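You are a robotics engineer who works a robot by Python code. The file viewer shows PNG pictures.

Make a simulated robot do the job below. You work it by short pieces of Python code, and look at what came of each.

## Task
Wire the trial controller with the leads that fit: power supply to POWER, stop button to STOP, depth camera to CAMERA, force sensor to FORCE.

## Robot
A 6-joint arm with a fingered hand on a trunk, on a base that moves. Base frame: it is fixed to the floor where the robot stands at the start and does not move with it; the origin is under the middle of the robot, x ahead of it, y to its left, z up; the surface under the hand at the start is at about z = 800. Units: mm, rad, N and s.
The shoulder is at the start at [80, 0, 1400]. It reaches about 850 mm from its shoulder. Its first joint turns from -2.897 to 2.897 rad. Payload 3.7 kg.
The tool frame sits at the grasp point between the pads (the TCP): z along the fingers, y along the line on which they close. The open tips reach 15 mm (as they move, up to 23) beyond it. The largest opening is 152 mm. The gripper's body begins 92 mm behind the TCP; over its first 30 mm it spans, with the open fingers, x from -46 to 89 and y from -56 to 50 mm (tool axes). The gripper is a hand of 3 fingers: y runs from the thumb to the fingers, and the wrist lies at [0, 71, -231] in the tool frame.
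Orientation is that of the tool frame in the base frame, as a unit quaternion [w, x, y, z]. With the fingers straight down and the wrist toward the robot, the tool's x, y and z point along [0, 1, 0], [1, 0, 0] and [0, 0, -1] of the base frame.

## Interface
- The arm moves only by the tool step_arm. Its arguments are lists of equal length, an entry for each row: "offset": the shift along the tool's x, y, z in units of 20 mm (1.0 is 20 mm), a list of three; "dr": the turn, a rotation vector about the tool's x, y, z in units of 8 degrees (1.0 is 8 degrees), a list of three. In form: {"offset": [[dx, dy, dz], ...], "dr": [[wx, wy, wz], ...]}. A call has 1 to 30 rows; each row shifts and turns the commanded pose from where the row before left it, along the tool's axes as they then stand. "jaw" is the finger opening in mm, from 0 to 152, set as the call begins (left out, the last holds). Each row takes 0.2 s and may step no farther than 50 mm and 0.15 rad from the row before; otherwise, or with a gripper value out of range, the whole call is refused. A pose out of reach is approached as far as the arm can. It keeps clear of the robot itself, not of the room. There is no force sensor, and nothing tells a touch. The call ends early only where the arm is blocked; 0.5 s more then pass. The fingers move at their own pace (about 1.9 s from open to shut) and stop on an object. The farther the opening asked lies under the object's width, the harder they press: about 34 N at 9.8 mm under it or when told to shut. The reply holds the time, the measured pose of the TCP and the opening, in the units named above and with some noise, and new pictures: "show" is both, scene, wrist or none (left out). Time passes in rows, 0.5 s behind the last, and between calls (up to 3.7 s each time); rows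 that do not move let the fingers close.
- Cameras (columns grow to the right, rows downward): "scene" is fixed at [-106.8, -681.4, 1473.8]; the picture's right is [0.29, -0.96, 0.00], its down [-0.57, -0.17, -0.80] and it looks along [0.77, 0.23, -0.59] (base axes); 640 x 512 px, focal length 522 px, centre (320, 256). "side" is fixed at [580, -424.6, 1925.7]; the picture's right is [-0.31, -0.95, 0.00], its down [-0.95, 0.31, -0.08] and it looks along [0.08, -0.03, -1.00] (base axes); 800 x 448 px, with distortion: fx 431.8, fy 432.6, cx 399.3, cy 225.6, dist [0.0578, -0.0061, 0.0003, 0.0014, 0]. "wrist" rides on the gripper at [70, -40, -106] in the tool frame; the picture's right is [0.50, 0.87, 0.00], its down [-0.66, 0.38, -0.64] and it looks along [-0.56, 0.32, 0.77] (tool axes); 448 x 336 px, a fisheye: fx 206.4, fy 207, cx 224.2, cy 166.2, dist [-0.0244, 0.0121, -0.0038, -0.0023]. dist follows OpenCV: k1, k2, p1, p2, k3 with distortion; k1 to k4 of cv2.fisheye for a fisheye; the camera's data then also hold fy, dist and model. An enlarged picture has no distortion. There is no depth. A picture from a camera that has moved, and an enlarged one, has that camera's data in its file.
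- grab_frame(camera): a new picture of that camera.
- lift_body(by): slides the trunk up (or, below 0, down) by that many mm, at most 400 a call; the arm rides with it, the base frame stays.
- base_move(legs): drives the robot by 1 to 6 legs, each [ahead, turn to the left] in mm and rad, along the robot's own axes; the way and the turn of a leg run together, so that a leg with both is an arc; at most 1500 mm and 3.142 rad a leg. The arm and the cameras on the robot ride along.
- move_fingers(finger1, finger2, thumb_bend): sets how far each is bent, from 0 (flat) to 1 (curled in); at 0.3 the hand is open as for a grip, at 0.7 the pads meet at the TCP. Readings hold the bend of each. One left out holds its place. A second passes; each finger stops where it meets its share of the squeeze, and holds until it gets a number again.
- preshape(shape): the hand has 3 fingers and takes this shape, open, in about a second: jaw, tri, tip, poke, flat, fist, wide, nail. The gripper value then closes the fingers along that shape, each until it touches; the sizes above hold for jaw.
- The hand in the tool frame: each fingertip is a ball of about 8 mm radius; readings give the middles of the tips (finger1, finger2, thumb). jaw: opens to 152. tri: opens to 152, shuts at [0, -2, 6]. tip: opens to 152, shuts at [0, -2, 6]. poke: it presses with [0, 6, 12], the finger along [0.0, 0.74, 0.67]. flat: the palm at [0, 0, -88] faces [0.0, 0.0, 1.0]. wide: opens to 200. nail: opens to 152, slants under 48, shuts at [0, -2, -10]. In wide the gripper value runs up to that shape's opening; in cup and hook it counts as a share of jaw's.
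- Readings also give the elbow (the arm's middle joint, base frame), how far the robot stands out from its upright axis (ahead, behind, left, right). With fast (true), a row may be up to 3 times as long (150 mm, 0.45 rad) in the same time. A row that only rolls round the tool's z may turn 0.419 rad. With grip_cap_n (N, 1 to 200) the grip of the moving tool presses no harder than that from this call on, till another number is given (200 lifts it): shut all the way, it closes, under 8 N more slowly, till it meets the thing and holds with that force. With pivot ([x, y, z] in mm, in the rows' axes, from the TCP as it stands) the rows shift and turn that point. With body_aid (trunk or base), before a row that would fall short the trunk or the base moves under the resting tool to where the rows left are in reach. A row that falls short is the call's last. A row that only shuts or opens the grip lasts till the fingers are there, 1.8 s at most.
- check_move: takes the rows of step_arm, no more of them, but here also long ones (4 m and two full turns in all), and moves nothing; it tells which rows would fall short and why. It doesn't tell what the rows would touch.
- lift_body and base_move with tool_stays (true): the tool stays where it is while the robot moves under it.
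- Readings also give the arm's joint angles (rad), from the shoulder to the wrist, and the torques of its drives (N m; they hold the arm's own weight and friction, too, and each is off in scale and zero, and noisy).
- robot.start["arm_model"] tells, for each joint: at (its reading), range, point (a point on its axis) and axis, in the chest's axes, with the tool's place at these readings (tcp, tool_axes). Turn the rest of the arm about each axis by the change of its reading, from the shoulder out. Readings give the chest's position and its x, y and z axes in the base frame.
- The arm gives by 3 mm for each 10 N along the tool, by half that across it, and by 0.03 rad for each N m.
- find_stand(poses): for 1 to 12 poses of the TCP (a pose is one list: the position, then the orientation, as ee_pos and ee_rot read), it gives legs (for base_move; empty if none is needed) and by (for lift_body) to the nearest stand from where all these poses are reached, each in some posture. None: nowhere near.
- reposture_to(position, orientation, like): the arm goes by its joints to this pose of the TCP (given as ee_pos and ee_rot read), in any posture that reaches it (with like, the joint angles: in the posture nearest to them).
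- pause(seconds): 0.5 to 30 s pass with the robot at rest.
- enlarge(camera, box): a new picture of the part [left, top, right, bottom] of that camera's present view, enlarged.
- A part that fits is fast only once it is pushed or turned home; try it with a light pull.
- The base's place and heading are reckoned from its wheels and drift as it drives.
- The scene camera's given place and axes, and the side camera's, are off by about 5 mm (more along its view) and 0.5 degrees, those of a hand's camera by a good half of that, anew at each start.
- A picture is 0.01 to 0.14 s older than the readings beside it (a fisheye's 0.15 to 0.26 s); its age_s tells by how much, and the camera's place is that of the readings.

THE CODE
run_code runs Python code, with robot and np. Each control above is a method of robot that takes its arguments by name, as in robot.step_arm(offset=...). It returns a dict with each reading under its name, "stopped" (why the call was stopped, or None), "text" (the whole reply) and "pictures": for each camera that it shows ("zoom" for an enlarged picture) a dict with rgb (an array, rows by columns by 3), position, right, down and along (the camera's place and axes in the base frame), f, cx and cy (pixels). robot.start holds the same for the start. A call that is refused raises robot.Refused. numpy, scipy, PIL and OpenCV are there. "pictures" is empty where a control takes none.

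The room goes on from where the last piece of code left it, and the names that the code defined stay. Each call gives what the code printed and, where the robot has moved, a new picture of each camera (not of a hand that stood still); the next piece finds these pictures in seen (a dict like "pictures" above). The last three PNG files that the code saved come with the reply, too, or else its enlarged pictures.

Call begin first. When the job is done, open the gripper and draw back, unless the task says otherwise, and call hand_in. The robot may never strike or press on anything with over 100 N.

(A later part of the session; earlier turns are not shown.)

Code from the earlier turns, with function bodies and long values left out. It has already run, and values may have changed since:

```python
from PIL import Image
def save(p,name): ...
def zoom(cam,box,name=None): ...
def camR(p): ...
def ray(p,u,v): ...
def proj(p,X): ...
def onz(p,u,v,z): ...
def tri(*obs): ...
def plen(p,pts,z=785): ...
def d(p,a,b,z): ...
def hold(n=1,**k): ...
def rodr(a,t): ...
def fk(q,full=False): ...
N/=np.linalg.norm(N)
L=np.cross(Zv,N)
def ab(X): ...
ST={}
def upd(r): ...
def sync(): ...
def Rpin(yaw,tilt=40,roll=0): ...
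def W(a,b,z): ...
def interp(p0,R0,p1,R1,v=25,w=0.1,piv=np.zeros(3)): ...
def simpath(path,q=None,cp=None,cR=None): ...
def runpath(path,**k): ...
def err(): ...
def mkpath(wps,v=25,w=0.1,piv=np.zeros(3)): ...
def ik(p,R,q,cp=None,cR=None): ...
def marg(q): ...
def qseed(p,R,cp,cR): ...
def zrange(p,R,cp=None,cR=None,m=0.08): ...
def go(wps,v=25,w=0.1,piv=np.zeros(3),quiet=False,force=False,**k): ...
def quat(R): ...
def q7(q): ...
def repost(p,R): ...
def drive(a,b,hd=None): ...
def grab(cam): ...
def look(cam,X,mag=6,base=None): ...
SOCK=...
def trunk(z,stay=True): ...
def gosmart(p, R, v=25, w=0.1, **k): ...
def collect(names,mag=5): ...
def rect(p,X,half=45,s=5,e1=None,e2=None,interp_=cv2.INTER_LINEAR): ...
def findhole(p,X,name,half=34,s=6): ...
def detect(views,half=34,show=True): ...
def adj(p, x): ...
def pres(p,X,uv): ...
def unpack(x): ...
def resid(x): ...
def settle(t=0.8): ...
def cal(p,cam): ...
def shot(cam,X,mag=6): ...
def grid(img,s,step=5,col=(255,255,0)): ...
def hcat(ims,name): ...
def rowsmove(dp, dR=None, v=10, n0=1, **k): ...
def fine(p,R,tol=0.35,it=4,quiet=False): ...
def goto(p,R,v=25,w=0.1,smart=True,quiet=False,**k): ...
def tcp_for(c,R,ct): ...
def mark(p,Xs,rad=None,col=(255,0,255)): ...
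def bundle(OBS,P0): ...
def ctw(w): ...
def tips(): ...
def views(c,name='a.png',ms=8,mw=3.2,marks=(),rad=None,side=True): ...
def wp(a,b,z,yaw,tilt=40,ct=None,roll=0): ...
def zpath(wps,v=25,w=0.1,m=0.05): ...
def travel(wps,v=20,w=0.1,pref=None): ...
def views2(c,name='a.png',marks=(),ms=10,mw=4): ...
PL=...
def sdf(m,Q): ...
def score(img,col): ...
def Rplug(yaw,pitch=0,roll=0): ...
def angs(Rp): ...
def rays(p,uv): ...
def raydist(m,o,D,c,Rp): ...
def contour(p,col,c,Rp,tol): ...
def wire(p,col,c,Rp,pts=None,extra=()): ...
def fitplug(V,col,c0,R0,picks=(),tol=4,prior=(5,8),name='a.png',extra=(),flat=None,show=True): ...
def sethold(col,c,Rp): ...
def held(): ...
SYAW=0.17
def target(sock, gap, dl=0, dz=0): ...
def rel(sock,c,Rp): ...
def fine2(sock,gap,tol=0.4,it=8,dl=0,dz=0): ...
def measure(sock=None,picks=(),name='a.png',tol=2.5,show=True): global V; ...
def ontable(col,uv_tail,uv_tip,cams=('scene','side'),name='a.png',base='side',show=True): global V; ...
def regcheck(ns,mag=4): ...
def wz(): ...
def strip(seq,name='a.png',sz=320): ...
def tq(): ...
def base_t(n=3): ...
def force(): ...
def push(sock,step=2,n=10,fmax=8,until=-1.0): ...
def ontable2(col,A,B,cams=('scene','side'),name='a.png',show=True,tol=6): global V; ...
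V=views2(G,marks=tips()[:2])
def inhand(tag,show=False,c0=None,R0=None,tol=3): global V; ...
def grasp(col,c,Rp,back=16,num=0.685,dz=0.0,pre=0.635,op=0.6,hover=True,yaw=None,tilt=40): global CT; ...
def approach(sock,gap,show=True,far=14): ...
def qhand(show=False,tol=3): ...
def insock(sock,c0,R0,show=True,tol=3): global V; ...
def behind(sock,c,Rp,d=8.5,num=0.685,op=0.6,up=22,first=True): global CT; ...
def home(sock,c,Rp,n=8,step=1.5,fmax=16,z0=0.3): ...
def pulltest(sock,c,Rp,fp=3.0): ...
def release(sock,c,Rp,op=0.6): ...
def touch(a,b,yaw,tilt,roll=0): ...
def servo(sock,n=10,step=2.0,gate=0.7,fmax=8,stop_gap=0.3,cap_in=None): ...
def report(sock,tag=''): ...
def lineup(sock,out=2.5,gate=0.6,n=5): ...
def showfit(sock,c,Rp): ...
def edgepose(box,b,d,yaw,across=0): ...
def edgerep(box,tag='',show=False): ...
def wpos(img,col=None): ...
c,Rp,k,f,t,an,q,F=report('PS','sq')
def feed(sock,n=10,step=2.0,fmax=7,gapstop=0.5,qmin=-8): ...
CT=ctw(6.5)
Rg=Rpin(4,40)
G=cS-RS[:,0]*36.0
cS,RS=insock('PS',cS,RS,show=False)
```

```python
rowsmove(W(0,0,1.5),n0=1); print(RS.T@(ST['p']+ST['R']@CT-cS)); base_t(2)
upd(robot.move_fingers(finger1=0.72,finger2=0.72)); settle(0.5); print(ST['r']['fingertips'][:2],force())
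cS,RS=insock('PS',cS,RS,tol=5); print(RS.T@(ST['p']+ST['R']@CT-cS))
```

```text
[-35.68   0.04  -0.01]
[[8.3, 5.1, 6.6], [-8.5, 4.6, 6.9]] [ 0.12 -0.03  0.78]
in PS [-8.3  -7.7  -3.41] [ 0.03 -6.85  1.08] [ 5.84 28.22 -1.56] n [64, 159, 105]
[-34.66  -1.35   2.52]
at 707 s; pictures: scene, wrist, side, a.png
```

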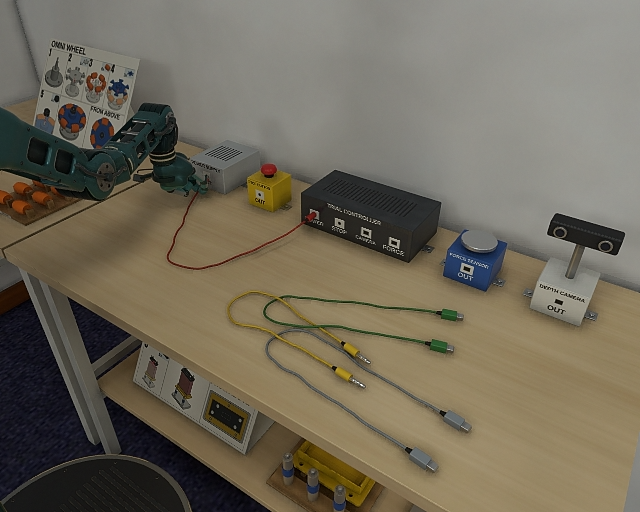

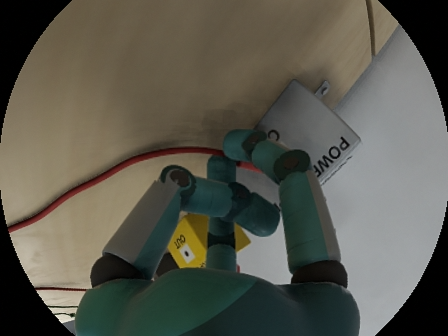

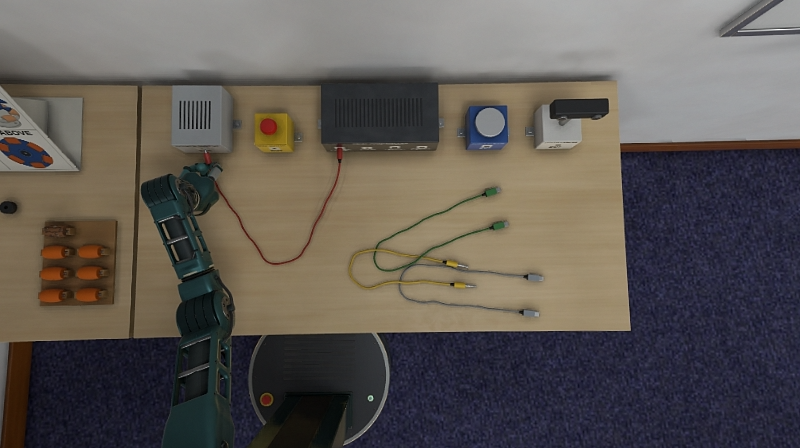

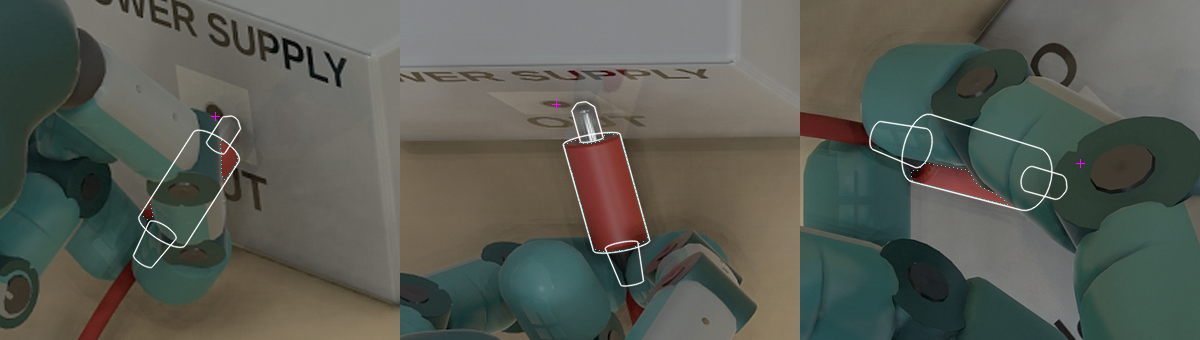

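```python
sethold('red',cS,RS); Rs=Rplug(SYAW)
rowsmove(W(-2.5,3,0),n0=0); rowsmove(W(0,3.5,-1.0),n0=1); base_t(1)
t=lineup('PS',out=1.0,gate=0.7,n=4)
rowsmove(Rs@np.r_[-t[0]+2.5,0,0],n0=1); c,Rp,k,f,t,an,q,F=report('PS','mouth')
for i in range(8):
    if k<40 or np.abs(t[1:]).max()>3: break
    a0=np.radians(an[1]); a1=max(a0-np.radians(6),0); y0=np.radians(an[0]); y1=y0*0.6
    dv=-45*(np.array([np.cos(a1)*np.cos(y1),np.sin(y1),np.sin(a1)])-np.array([np.cos(a0)*np.cos(y0),np.sin(y0),np.sin(a0)]))
    dv[0]+=np.clip((2.5-F[0])*0.7,-1,1.5)
    rowsmove(Rs@dv,n0=1); c,Rp,k,f,t,an,q,F=report('PS',f'arc{i}')
    if an[1]<3: break
showfit('PS',c,Rp)
```

```text
hold [ 2.45 43.85 14.32] [ 0.99 28.25 -1.7 ]
line0 face [-8.6 -2.5 -7.2] tip [ 0.1 -2.  -3.4] ang [ 3.5 23.8 -0.5] F [0. 0. 0.] grip [-40.8  -0.9  -1.6] sep 16.8 n 326
line1 face [-9.4 -1.8 -4.7] tip [-0.6 -1.2 -1. ] ang [ 3.7 22.7 -0.6] F [-1.2 -0.3  1.7] grip [-40.1  -1.1  -2.2] sep 16.8 n 329
line2 face [-9.8 -0.7 -3.8] tip [-1.1 -0.2 -0.1] ang [ 3.5 23.  -0.5] F [ 1.  -0.4 -1.3] grip [-39.4  -0.7  -1.3] sep 16.8 n 328
mouth face [-8.  -1.1 -3.3] tip [ 0.5 -0.7  1. ] ang [ 2.7 26.5 -0.2] F [ 1.  -0.2  1.1] grip [-40.3  -2.1  -0.6] sep 16.8 n 327
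arc0 face [-7.4 -1.1 -2.3] tip [ 1.4 -0.8  1.2] ang [ 1.6 22.   0.2] F [ 1.9 -0.2  2.1] grip [-40.5  -2.   -0.1] sep 16.8 n 302
arc1 face [-7.4 -0.9 -1.5] tip [ 1.7 -0.8  1.3] ang [ 0.7 16.9  0.5] F [ 2.7  0.5 -1.2] grip [-39.2  -1.4  -0.5] sep 16.8 n 300
arc2 face [-7.2 -0.5 -1. ] tip [ 2.2 -0.4  0.7] ang [ 0.4 10.6  0.6] F [ 0.6 -0.   1.4] grip [-39.7  -1.8   0. ] sep 16.8 n 298
arc3 face [-7.4 -0.5 -0.3] tip [ 2.1 -0.3  0.2] ang [1.6 2.7 0.6] F [1.6 0.4 0.6] grip [-39.4  -0.2  -1.6] sep 16.8 n 286
at 713 s; pictures: scene, wrist, side, a.png
```

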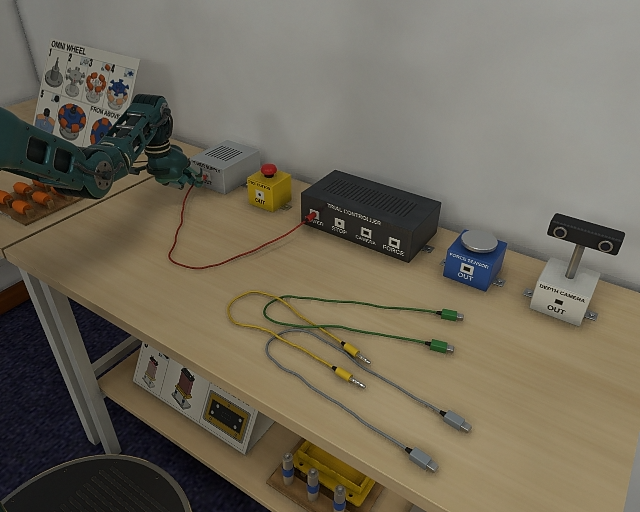

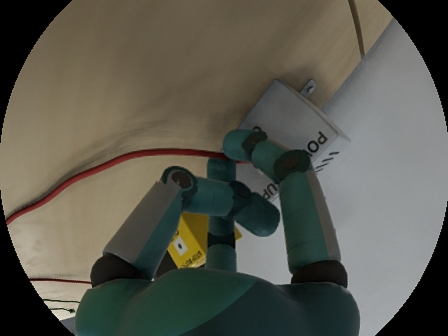

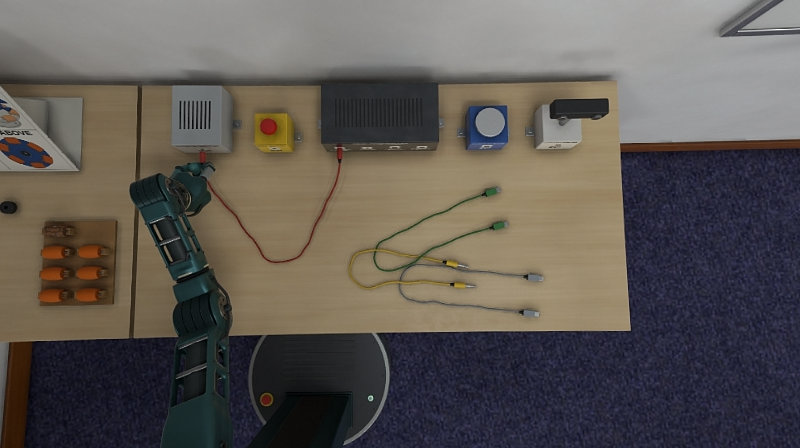

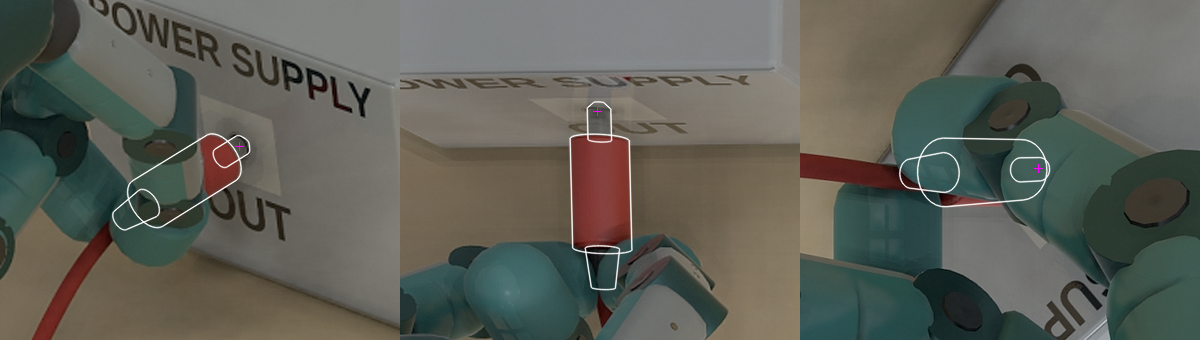

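```python
def drive_home(sock,n=14,step=2.0,fmax=17,lever=37):
    Rs=Rplug(SYAW); c,Rp=held()
    for i in range(n):
        f,t,an=rel(sock,c,Rp); e=(f-Rs.T@Rp[:,0]*lever)[1:]
        rowsmove(Rs@np.r_[step,np.clip(-0.4*e,-0.8,0.8)],n0=1); c,Rp,k,f,t,an,q,F=report(sock,f'h{i}')
        if k<40 or F[0]>fmax or (f[0]>-0.6 and F[0]>8) or abs(an[1])>14: break
    showfit(sock,c,Rp); return c,Rp
cS,RS=drive_home('PS')
```

```text
h0 face [-6.1 -0.2  0. ] tip [ 3.4 -0.4  0.9] ang [-1.   5.4  0.8] F [ 2.9 -0.2  2.4] grip [-40.3  -2.6   1.8] sep 16.4 n 258
h1 face [-5.3 -0.2  0. ] tip [ 4.2 -0.2  0.1] ang [0.3 0.3 0.7] F [5.2 0.3 0.8] grip [-38.5  -1.   -1.2] sep 16.9 n 248
h2 face [-4.7 -0.1 -0.2] tip [ 4.8 -0.2  0.3] ang [-0.5  2.7  0.7] F [ 5.8 -0.1  3.5] grip [-39.4  -2.1  -0.2] sep 16.9 n 251
h3 face [-4.1 -0.1  0. ] tip [ 5.4 -0.2  0.1] ang [-0.6  0.9  0.7] F [8.8 0.2 2.9] grip [-39.2  -2.2  -1.5] sep 16.9 n 247
h4 face [-3.2 -0.1  0.3] tip [ 6.3 -0.4  0.6] ang [-1.8  1.7  0.7] F [11.1 -0.1  1.1] grip [-39.2  -2.4  -0. ] sep 16.9 n 237
h5 face [-0.2 -0.1  0.2] tip [ 9.3 -0.1  0.1] ang [-0.  -0.5  0.6] F [9.5 0.1 1.1] grip [-38.2  -0.5  -1.3] sep 16.9 n 220
at 717 s; pictures: scene, wrist, side, a.png
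```

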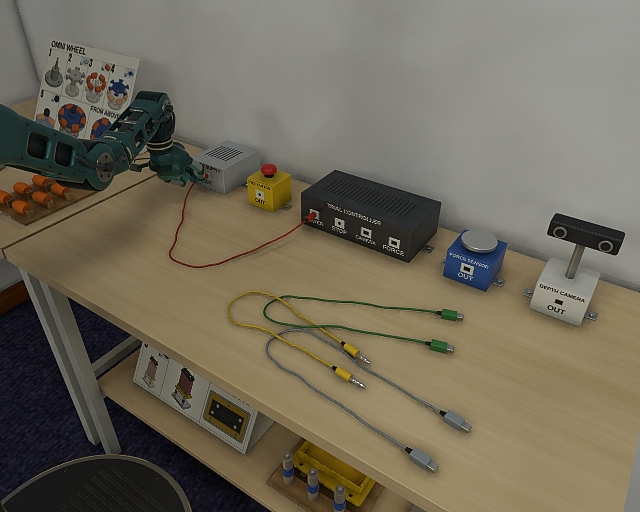

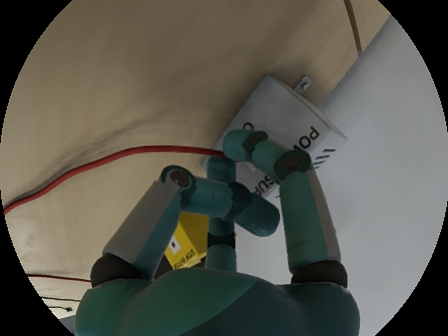

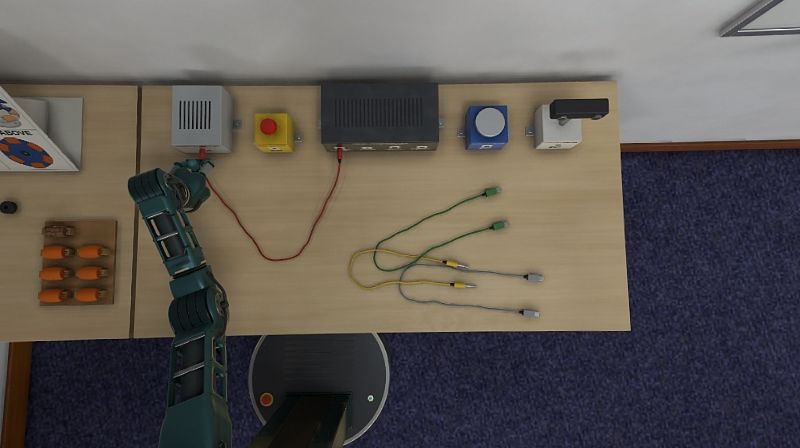

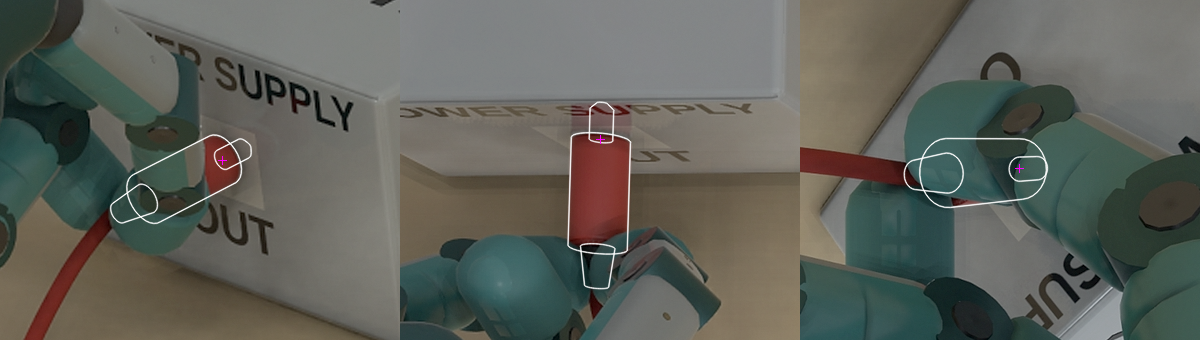

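```python
def finish(sock,fp=2.5):
    Rs=Rplug(SYAW); rowsmove(Rs[:,0]*2,n0=1); report(sock,'seat')
    for i in range(10):
        F=force(); st=3.5 if F[0]>4 else 1.5
        rowsmove(Rs@np.r_[-st,np.clip(-0.25*F[1],-1,1),np.clip(-0.25*F[2],-1,1)],n0=1); F=force()
        if F[0]<-fp: break
    c,Rp=insock(sock,SOCK[sock].copy(),Rs,show=False); print('pull',F)
    rowsmove(Rs[:,0]*2,n0=0); upd(robot.move_fingers(finger1=0.6,finger2=0.6)); sync(); rowsmove(W(-5,0,16),v=8,n0=0); rowsmove(W(-40,0,25),v=15,n0=2)
    return insock(sock,SOCK[sock].copy(),Rs)
finish('PS'); CT=ctw(14)
travel([wp(800,200,920,0)],v=25); settle(0.5)
sd=cal(grab('side'),'side')
YS=[]
for i,uv in enumerate([(455,264),(462,286)]):
    X=onz(sd,*uv,810.5); YS.append({cam:shot(cam,X,10) for cam in('side','scene')})
    print(ab(X))
X=onz(sd,456,275,810.5); hcat([grid(rect(shot('side',X,7),X,(60,55),5,e1=-L,e2=-N)[0],5)],'b.png'); print(ab(X))
```

```text
seat face [ 0.9 -0.1  0.1] tip [10.4 -0.2  0.2] ang [-0.2  0.6  0.6] F [10.  -0.6  2.7] grip [-38.9  -1.7  -1.8] sep 16.9 n 221
in PS [ 0.8  -0.2   0.15] [10.3  -0.13  0.26] [ 0.38  0.67 -0.  ] n [72, 156, 17]
pull [-2.5  -0.96  1.67]
in PS [ 0.56 -0.2   0.21] [10.05 -0.16  0.04] [ 0.27 -1.04  0.  ] n [142, 162, 109]
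trunk 1421.1 None err [ 1.17  0.27 -0.5 ] [0. 0. 0.]
at [786.25 197.41 918.3 ] err [-0.97 -2.59  2.76] [0.06 0.26 0.01] q [-0.35  0.25  1.62  0.01 -1.87  0.35] chest z 1421.0
[ 675.33 -375.59  810.5 ]
[ 619.25 -392.17  810.5 ]
[ 647.26 -377.5   810.5 ]
at 728 s; pictures: scene, wrist, side, a.png, b.png
```

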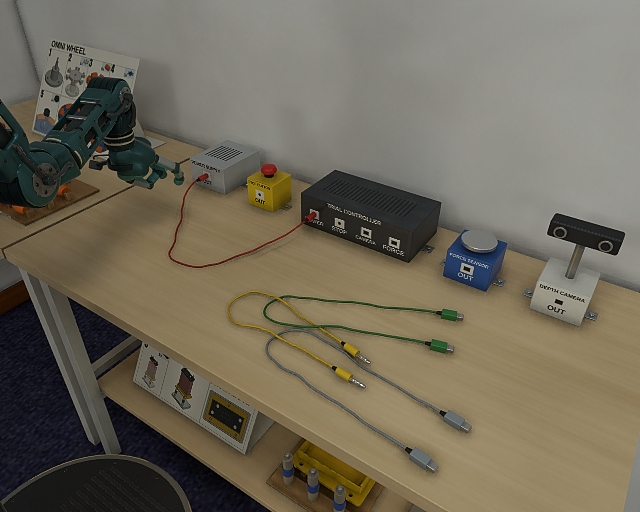

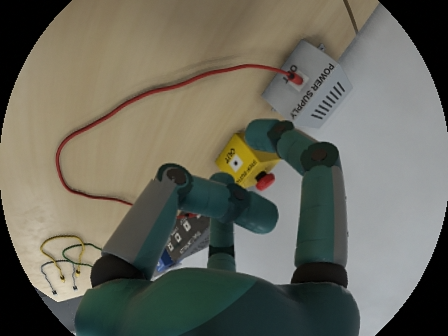

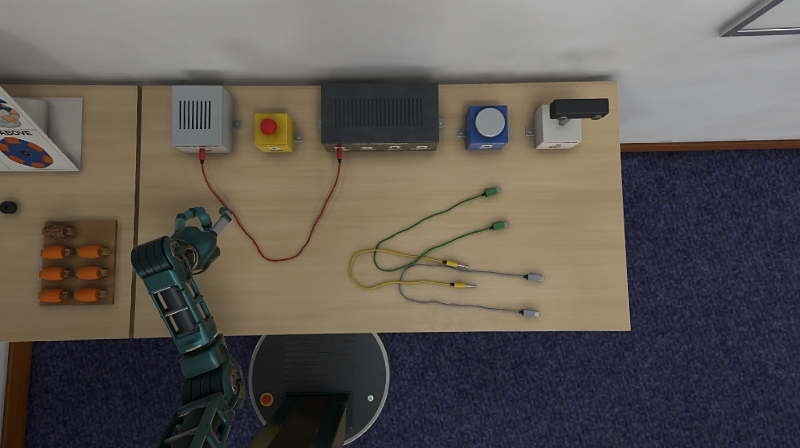

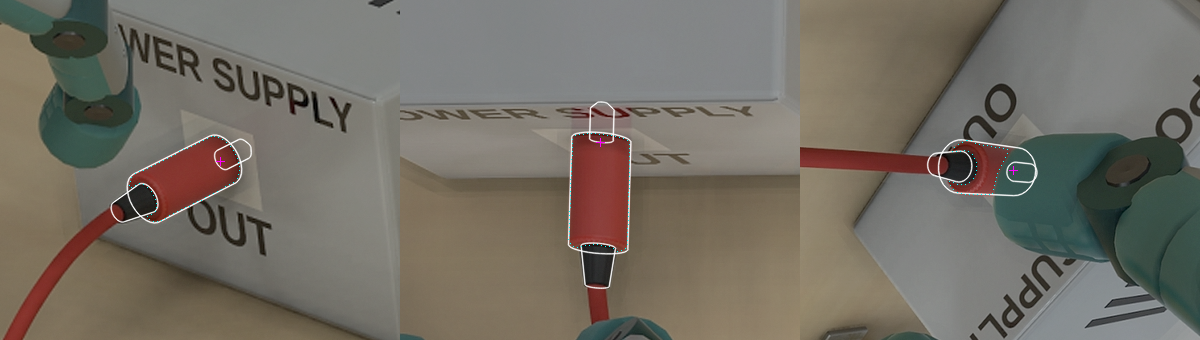

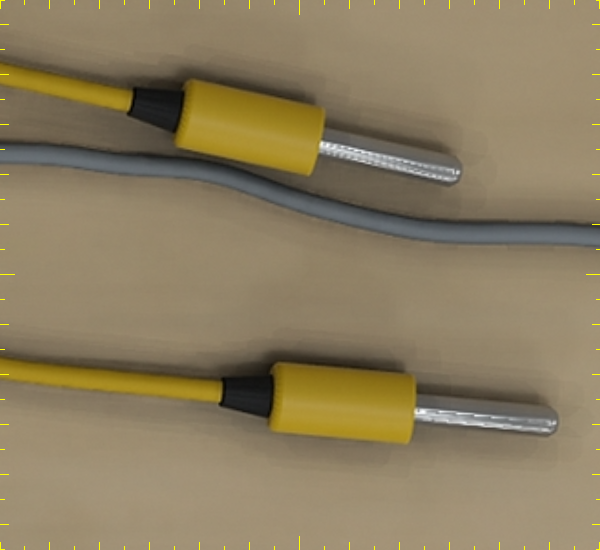

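```python
PL['yellow'].update(len=28.,w=13.8,h=13.8,pin=29.5)
upd(robot.move_fingers(finger1=0.69,finger2=0.69)); CT=ctw(3)
print(ab(onz(sd,362,270,805)),ab(onz(sd,349,268,805)),ab(onz(sd,375,260,805)))
T=30
travel([wp(720,0,900,50,T),wp(668,-133,860,90,T)],v=25); travel([wp(668,-133,820,90,T)],v=10); settle(0.5); base_t(2)
for i in range(10):
    rowsmove(W(0,0,-1.5),n0=1); F=force()
    if F[2]<-2.5: break
z0=(ST['p']+ST['R']@CT)[2]; print(z0,F)
runpath(mkpath([wp(650,-40,z0+0.3,90,T),wp(625,70,z0+0.3,90,T)],10,0.1,CT)); print(ab(ST['p']+ST['R']@CT),force())
save(shot('scene',W(680,-230,805),2.2),'a.png')
```

```text
[ 662.23 -135.75  805.  ] [ 667.73 -102.2   805.  ] [ 687.56 -169.45  805.  ]
trunk 1448.8 None err [ 0.32  0.31 -0.4 ] [0. 0. 0.]
at [ 669.68 -143.22  857.  ] err [ 1.68  0.39 -2.41] [-0.02 -0.49 -0.11] q [ 0.67  0.4   1.09 -0.13 -1.38 -2.23] chest z 1448.8
at [ 666.72 -144.48  821.4 ] err [-1.28 -0.86  1.99] [-0.15  0.33  0.34] q [ 0.68  0.45  0.85 -0.15 -1.2  -2.21] chest z 1448.8
814.359993536133 [-0.24 -0.53 -4.47]
[622.8   69.19 817.24] [-0.54  1.66 -5.74]
at 746 s; pictures: scene, wrist, side, a.png
```

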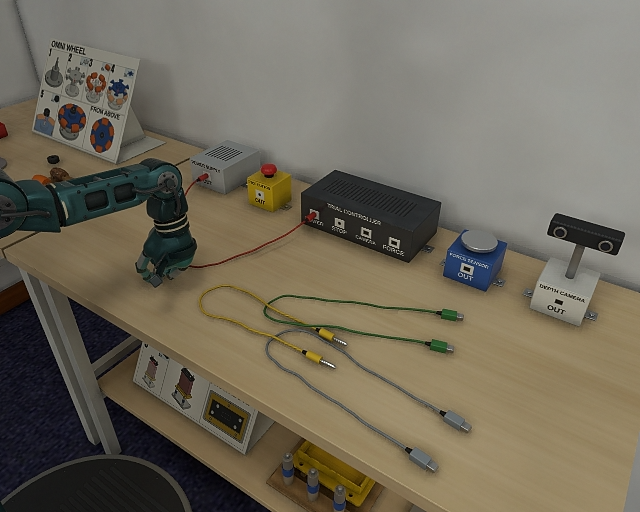

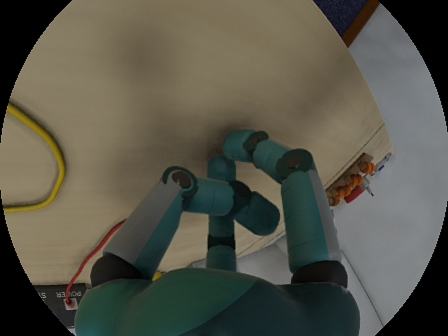

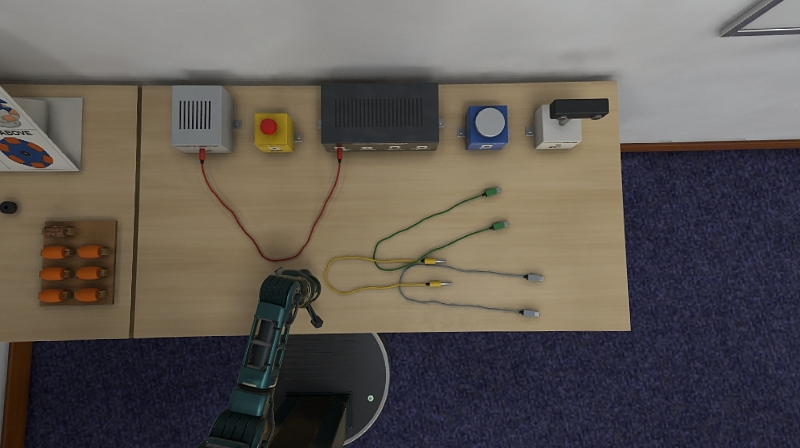

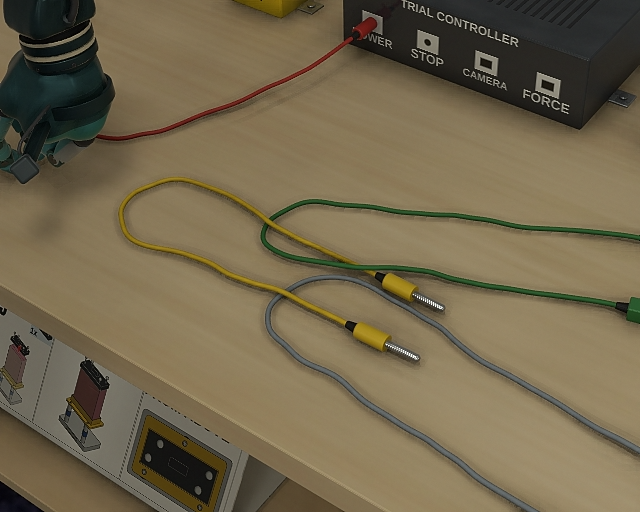

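```python
def stroke(a0,b0,a1,b1,yaw=90,T=30,seg=20,fz=-5):
    sync(); rowsmove(W(0,0,22),v=11,n0=0); upd(robot.move_fingers(finger1=0.66,finger2=0.66)); upd(robot.move_fingers(finger1=0.7,finger2=0.7))
    travel([wp(a0,b0,836,yaw,T)],v=20); sync(); go([wp(a0,b0,818,yaw,T)],v=9,quiet=True); base_t(1)
    for i in range(8):
        rowsmove(W(0,0,-1.5),n0=1); F=force()
        if F[2]<-3: break
    D=W(a1-a0,b1-b0,0); n=int(np.ceil(np.linalg.norm(D)/seg)); out=[]
    for i in range(n):
        rowsmove(D/n+W(0,0,np.clip((fz-F[2])*0.25,-1,1)),v=7,n0=0); F=force(); out.append((round((ST['p']+ST['R']@CT)[2],1).item(),round(F[2]).real))
    print(out)
print(ab(onz(sd,336,273,805)),ab(onz(sd,325,273,805)))
stroke(655,-68,632,60)
save(shot('scene',W(680,-170,805),2.2),'a.png')
```

```text
[655.32 -68.73 805.  ] [655.66 -40.43 805.  ]
at [655.3  -78.85 836.2 ] err [ 0.3  -0.24  0.79] [0.11 0.31 0.09] q [ 0.56  0.25  1.24 -0.15 -1.4  -2.12] chest z 1448.8
[(814.9, -1), (813.5, -7), (816.3, -4), (814.7, -6), (814.4, -6), (815.1, -8), (815.2, -6)]
at 762 s; pictures: scene, wrist, side, a.png
```

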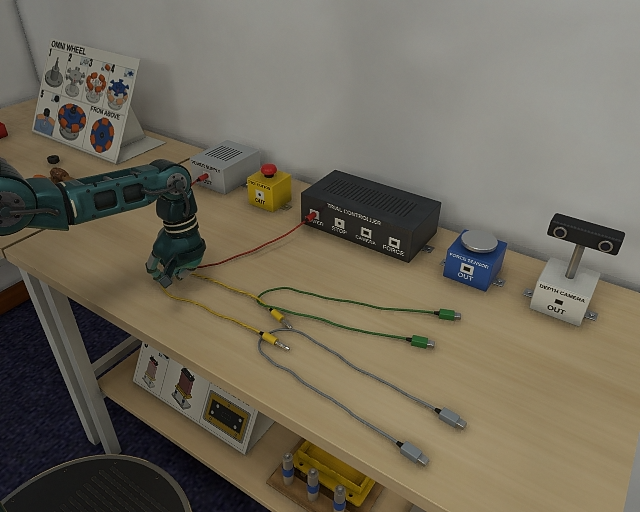

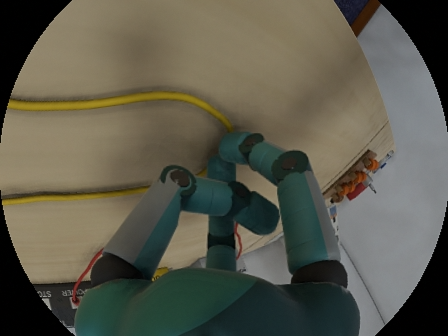

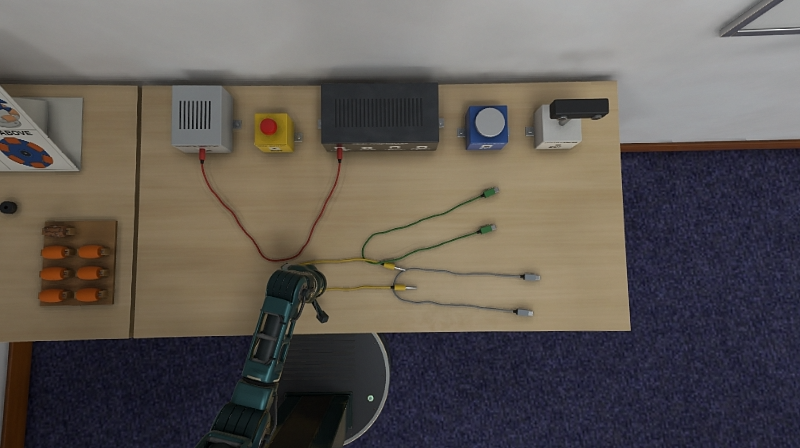

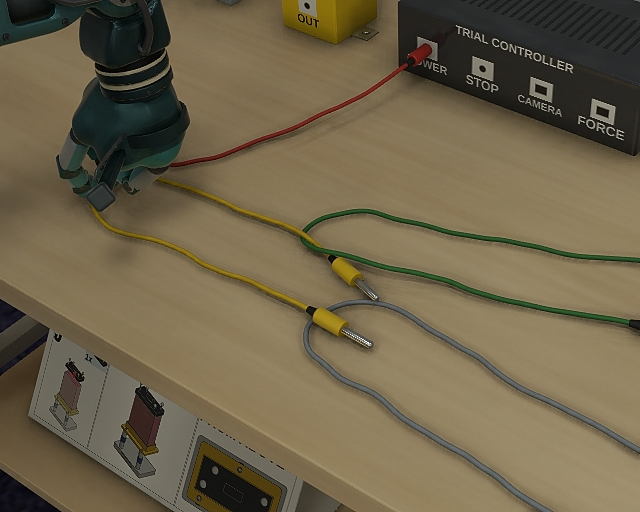

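```python
import inspect
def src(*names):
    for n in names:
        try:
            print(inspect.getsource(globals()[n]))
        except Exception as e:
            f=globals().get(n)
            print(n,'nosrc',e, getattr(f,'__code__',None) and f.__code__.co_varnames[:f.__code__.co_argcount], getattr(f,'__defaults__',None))
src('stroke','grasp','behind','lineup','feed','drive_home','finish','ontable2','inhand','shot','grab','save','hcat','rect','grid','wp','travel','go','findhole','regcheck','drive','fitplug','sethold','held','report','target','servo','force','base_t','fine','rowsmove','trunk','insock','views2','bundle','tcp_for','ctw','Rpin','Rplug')
print(PL); print(ST)
```

```text
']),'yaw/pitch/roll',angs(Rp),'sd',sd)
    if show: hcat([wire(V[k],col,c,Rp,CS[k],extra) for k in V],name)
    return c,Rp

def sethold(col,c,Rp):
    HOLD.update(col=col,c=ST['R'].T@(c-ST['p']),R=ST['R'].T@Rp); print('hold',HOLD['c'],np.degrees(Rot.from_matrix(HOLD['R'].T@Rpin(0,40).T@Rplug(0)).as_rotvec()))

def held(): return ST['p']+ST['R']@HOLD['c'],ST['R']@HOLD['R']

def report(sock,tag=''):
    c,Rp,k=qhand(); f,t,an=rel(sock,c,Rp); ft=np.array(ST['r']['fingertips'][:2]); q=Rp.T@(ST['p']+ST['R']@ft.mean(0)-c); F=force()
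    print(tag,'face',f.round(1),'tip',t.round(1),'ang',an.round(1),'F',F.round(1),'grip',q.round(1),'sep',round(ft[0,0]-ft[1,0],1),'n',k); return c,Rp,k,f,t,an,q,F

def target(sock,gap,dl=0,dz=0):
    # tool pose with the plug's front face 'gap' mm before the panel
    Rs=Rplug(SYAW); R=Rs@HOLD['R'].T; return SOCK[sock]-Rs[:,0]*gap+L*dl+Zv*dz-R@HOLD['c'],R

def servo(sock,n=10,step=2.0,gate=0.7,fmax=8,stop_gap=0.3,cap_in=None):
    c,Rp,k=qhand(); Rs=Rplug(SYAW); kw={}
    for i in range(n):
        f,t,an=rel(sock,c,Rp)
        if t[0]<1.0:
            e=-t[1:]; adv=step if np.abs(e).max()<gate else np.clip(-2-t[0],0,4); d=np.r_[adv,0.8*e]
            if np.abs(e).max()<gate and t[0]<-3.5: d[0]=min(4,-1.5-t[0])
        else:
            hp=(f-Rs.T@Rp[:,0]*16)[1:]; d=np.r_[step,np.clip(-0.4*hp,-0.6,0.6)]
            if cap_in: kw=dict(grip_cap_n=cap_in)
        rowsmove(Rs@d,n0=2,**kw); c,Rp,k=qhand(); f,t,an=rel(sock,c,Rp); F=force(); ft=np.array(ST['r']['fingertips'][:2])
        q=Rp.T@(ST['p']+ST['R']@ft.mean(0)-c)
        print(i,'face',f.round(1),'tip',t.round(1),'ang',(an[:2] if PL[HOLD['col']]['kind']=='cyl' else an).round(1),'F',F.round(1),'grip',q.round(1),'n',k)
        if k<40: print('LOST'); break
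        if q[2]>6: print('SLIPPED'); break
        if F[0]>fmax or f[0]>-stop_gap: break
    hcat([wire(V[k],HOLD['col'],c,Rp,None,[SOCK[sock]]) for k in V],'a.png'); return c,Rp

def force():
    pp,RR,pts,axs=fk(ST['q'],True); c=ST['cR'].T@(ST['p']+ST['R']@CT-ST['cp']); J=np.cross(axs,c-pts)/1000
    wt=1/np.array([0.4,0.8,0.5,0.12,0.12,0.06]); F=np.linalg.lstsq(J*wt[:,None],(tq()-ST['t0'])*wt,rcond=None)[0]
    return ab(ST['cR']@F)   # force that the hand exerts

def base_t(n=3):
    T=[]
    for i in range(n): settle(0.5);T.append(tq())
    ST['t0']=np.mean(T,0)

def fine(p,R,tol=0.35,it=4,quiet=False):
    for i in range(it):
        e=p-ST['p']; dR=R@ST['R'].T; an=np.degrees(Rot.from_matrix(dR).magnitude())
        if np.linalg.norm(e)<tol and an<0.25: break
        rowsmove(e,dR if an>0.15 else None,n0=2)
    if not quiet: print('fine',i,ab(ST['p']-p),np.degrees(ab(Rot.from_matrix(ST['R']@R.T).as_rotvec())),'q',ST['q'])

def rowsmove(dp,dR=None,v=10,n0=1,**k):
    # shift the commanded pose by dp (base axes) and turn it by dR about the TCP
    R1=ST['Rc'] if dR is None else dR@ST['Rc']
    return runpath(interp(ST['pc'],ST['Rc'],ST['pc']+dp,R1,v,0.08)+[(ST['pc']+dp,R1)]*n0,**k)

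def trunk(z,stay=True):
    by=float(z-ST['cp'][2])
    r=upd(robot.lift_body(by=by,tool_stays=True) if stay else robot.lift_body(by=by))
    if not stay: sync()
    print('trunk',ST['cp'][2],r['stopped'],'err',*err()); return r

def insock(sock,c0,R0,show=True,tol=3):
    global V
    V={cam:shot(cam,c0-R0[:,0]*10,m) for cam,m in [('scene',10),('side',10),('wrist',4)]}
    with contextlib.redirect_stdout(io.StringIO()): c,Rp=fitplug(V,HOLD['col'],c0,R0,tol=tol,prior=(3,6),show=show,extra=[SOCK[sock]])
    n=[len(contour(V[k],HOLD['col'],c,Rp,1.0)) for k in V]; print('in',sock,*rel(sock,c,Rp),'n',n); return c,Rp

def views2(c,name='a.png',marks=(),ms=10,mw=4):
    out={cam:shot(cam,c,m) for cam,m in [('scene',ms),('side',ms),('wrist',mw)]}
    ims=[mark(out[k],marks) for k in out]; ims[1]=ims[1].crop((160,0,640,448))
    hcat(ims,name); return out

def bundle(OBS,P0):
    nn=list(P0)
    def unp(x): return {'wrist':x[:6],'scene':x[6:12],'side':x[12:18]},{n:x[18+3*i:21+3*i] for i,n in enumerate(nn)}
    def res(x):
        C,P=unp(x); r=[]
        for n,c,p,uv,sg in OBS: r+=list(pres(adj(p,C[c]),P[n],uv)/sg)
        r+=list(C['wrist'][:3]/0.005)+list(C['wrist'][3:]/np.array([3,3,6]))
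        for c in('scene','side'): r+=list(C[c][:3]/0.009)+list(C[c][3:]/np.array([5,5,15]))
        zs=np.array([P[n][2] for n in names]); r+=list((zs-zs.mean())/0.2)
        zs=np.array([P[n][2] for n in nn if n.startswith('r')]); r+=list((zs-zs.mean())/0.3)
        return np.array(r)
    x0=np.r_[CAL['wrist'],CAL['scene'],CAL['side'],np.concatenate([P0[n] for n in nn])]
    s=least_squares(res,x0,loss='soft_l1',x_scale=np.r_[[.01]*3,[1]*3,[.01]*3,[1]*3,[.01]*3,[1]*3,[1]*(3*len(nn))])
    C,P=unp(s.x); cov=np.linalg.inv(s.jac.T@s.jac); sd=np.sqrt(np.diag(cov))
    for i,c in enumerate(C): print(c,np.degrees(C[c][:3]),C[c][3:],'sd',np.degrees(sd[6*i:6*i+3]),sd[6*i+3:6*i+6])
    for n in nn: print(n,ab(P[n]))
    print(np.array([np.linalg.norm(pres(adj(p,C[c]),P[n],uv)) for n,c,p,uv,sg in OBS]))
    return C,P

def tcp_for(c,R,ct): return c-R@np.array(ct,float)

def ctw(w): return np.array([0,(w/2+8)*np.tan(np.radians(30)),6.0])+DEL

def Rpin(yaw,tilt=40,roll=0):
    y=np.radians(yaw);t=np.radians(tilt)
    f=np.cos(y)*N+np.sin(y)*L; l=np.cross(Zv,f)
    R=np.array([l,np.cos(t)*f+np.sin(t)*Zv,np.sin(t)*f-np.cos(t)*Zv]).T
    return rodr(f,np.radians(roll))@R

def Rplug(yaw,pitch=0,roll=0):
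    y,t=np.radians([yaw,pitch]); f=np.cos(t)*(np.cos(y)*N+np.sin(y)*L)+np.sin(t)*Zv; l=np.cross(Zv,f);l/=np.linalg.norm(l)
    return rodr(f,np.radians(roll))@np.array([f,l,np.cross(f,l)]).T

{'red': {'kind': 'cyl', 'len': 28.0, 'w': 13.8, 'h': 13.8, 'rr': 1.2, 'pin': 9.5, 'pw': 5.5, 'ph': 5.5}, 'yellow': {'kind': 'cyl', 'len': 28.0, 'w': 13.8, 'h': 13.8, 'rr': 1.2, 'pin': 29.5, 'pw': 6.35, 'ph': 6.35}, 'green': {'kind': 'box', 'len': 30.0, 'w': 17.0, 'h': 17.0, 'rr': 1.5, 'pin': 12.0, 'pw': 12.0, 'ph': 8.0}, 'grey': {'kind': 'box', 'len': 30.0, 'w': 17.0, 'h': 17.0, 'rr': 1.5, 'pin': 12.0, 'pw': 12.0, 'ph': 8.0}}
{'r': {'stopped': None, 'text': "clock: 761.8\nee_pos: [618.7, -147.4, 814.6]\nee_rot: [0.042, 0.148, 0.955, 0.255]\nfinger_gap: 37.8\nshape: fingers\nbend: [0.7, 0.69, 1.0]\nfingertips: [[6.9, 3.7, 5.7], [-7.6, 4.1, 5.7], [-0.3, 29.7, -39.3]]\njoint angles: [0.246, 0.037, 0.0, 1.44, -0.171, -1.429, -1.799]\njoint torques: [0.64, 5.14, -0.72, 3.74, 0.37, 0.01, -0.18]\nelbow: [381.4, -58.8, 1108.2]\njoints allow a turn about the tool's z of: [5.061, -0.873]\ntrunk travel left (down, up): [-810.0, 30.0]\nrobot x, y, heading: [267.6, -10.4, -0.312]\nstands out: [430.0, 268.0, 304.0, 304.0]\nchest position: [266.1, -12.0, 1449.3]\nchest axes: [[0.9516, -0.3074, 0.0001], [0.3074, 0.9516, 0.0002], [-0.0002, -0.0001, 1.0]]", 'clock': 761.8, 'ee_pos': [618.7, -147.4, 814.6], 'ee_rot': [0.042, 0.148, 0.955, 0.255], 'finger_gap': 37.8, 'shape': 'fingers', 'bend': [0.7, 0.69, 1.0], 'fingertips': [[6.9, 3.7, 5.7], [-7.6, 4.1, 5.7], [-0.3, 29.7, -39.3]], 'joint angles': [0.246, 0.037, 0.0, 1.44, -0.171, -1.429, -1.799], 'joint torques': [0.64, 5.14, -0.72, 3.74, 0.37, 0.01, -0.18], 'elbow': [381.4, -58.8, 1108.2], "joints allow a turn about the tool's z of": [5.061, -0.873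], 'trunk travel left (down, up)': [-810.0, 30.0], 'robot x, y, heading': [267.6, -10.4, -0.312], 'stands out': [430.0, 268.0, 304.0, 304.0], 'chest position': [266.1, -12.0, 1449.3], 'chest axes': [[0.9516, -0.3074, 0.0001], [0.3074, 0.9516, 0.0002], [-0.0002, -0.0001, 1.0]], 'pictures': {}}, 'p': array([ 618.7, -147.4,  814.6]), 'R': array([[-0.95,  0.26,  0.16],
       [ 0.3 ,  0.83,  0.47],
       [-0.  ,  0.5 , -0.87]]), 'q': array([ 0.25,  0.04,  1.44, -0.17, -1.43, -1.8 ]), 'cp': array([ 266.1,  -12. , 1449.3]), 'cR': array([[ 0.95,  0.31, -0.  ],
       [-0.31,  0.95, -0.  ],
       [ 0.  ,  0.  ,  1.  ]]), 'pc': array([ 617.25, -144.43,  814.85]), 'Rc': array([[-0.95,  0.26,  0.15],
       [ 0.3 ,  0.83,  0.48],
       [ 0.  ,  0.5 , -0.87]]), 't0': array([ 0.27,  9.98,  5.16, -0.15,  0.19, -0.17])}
at 762 s; pictures: none, as the robot has not moved
```

```python
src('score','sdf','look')
ps=cal(grab('side'),'side'); pc=cal(grab('scene'),'scene')
Image.fromarray(ps['rgb']).resize((1600,896),Image.LANCZOS).save('a.png')
z=shot('side',W(660,-150,805),3.5); save(z,'b.png')
z2=shot('scene',W(660,-150,805),3.5); save(z2,'c.png')
```

```text
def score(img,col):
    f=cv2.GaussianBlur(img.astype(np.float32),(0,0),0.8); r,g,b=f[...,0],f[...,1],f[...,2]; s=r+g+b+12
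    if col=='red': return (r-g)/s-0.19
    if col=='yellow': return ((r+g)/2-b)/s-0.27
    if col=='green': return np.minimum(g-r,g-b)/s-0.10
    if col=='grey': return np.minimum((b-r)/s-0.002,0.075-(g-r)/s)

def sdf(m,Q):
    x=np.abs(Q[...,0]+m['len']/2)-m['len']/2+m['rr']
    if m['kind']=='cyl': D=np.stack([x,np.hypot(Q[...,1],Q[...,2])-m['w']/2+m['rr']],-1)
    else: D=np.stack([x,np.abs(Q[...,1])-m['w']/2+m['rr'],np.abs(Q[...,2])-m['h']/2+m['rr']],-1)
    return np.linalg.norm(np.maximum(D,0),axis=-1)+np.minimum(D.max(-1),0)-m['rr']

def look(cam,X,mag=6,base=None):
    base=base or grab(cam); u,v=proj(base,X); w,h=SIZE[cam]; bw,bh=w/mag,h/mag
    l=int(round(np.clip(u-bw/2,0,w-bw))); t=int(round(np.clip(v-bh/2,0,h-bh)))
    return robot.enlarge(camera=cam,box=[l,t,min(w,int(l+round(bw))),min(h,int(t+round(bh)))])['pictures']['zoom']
at 762 s; pictures: a.png, b.png, c.png
```

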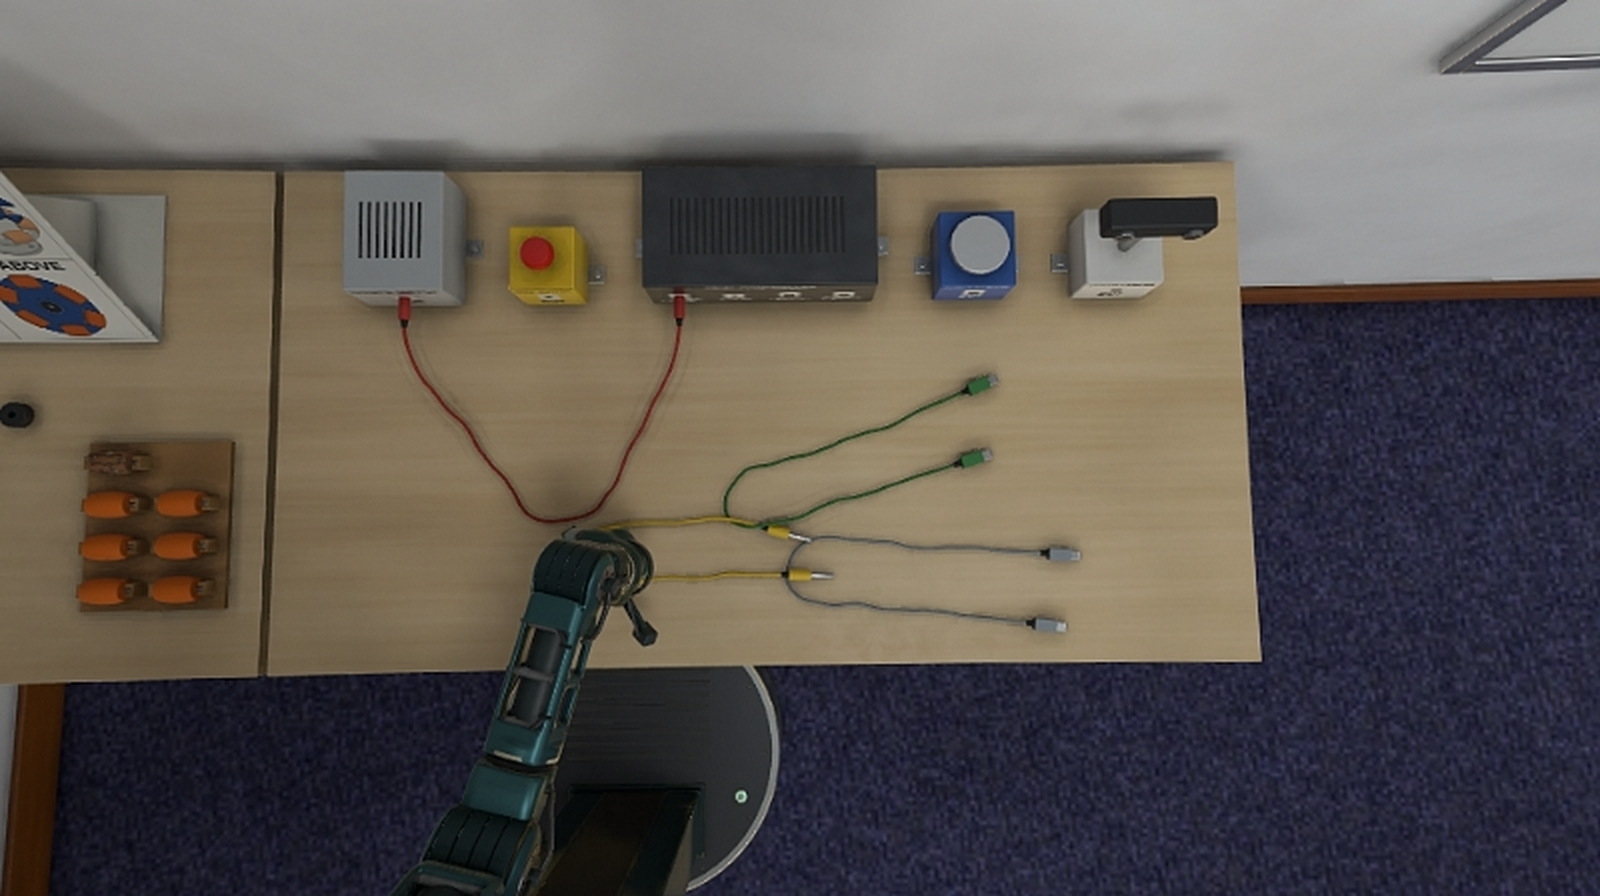

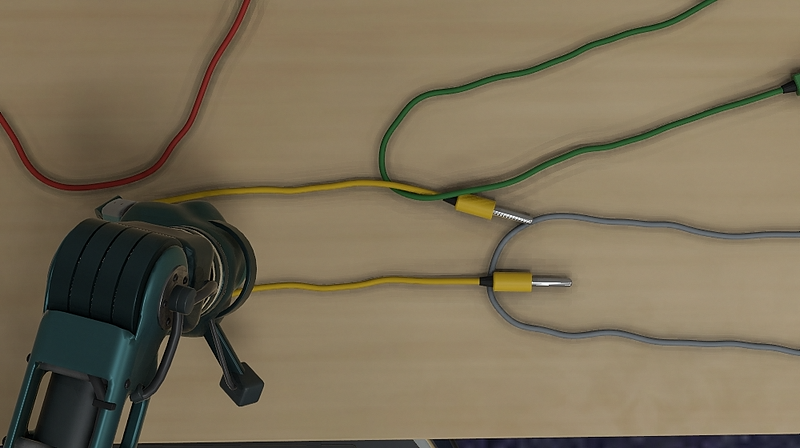

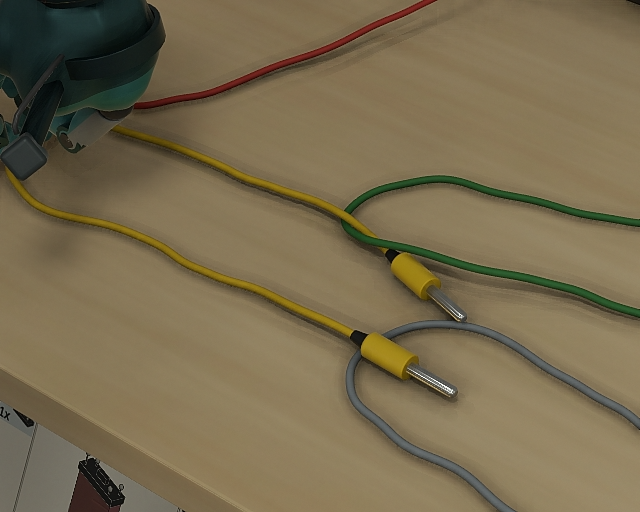

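```python
def cont(da,db,seg=15,fz=-4,v=7):
    D=W(da,db,0); n=int(np.ceil(np.linalg.norm(D)/seg)); out=[]; F=force()
    for i in range(n):
        rowsmove(D/n+W(0,0,np.clip((fz-F[2])*0.25,-1,1)),v=v,n0=0); F=force(); out.append((round((ST['p']+ST['R']@CT)[2],1).item(),round(F[2]).real))
    print(out)
cont(0,60)
z=shot('side',W(660,-150,805),3.5); save(z,'b.png')
z2=shot('scene',W(660,-130,805),4); save(z2,'c.png')
```

```text
[(814.4, -6), (815.4, -5), (815.2, -4), (814.5, -7)]
at 767 s; pictures: scene, wrist, side, b.png, c.png
```

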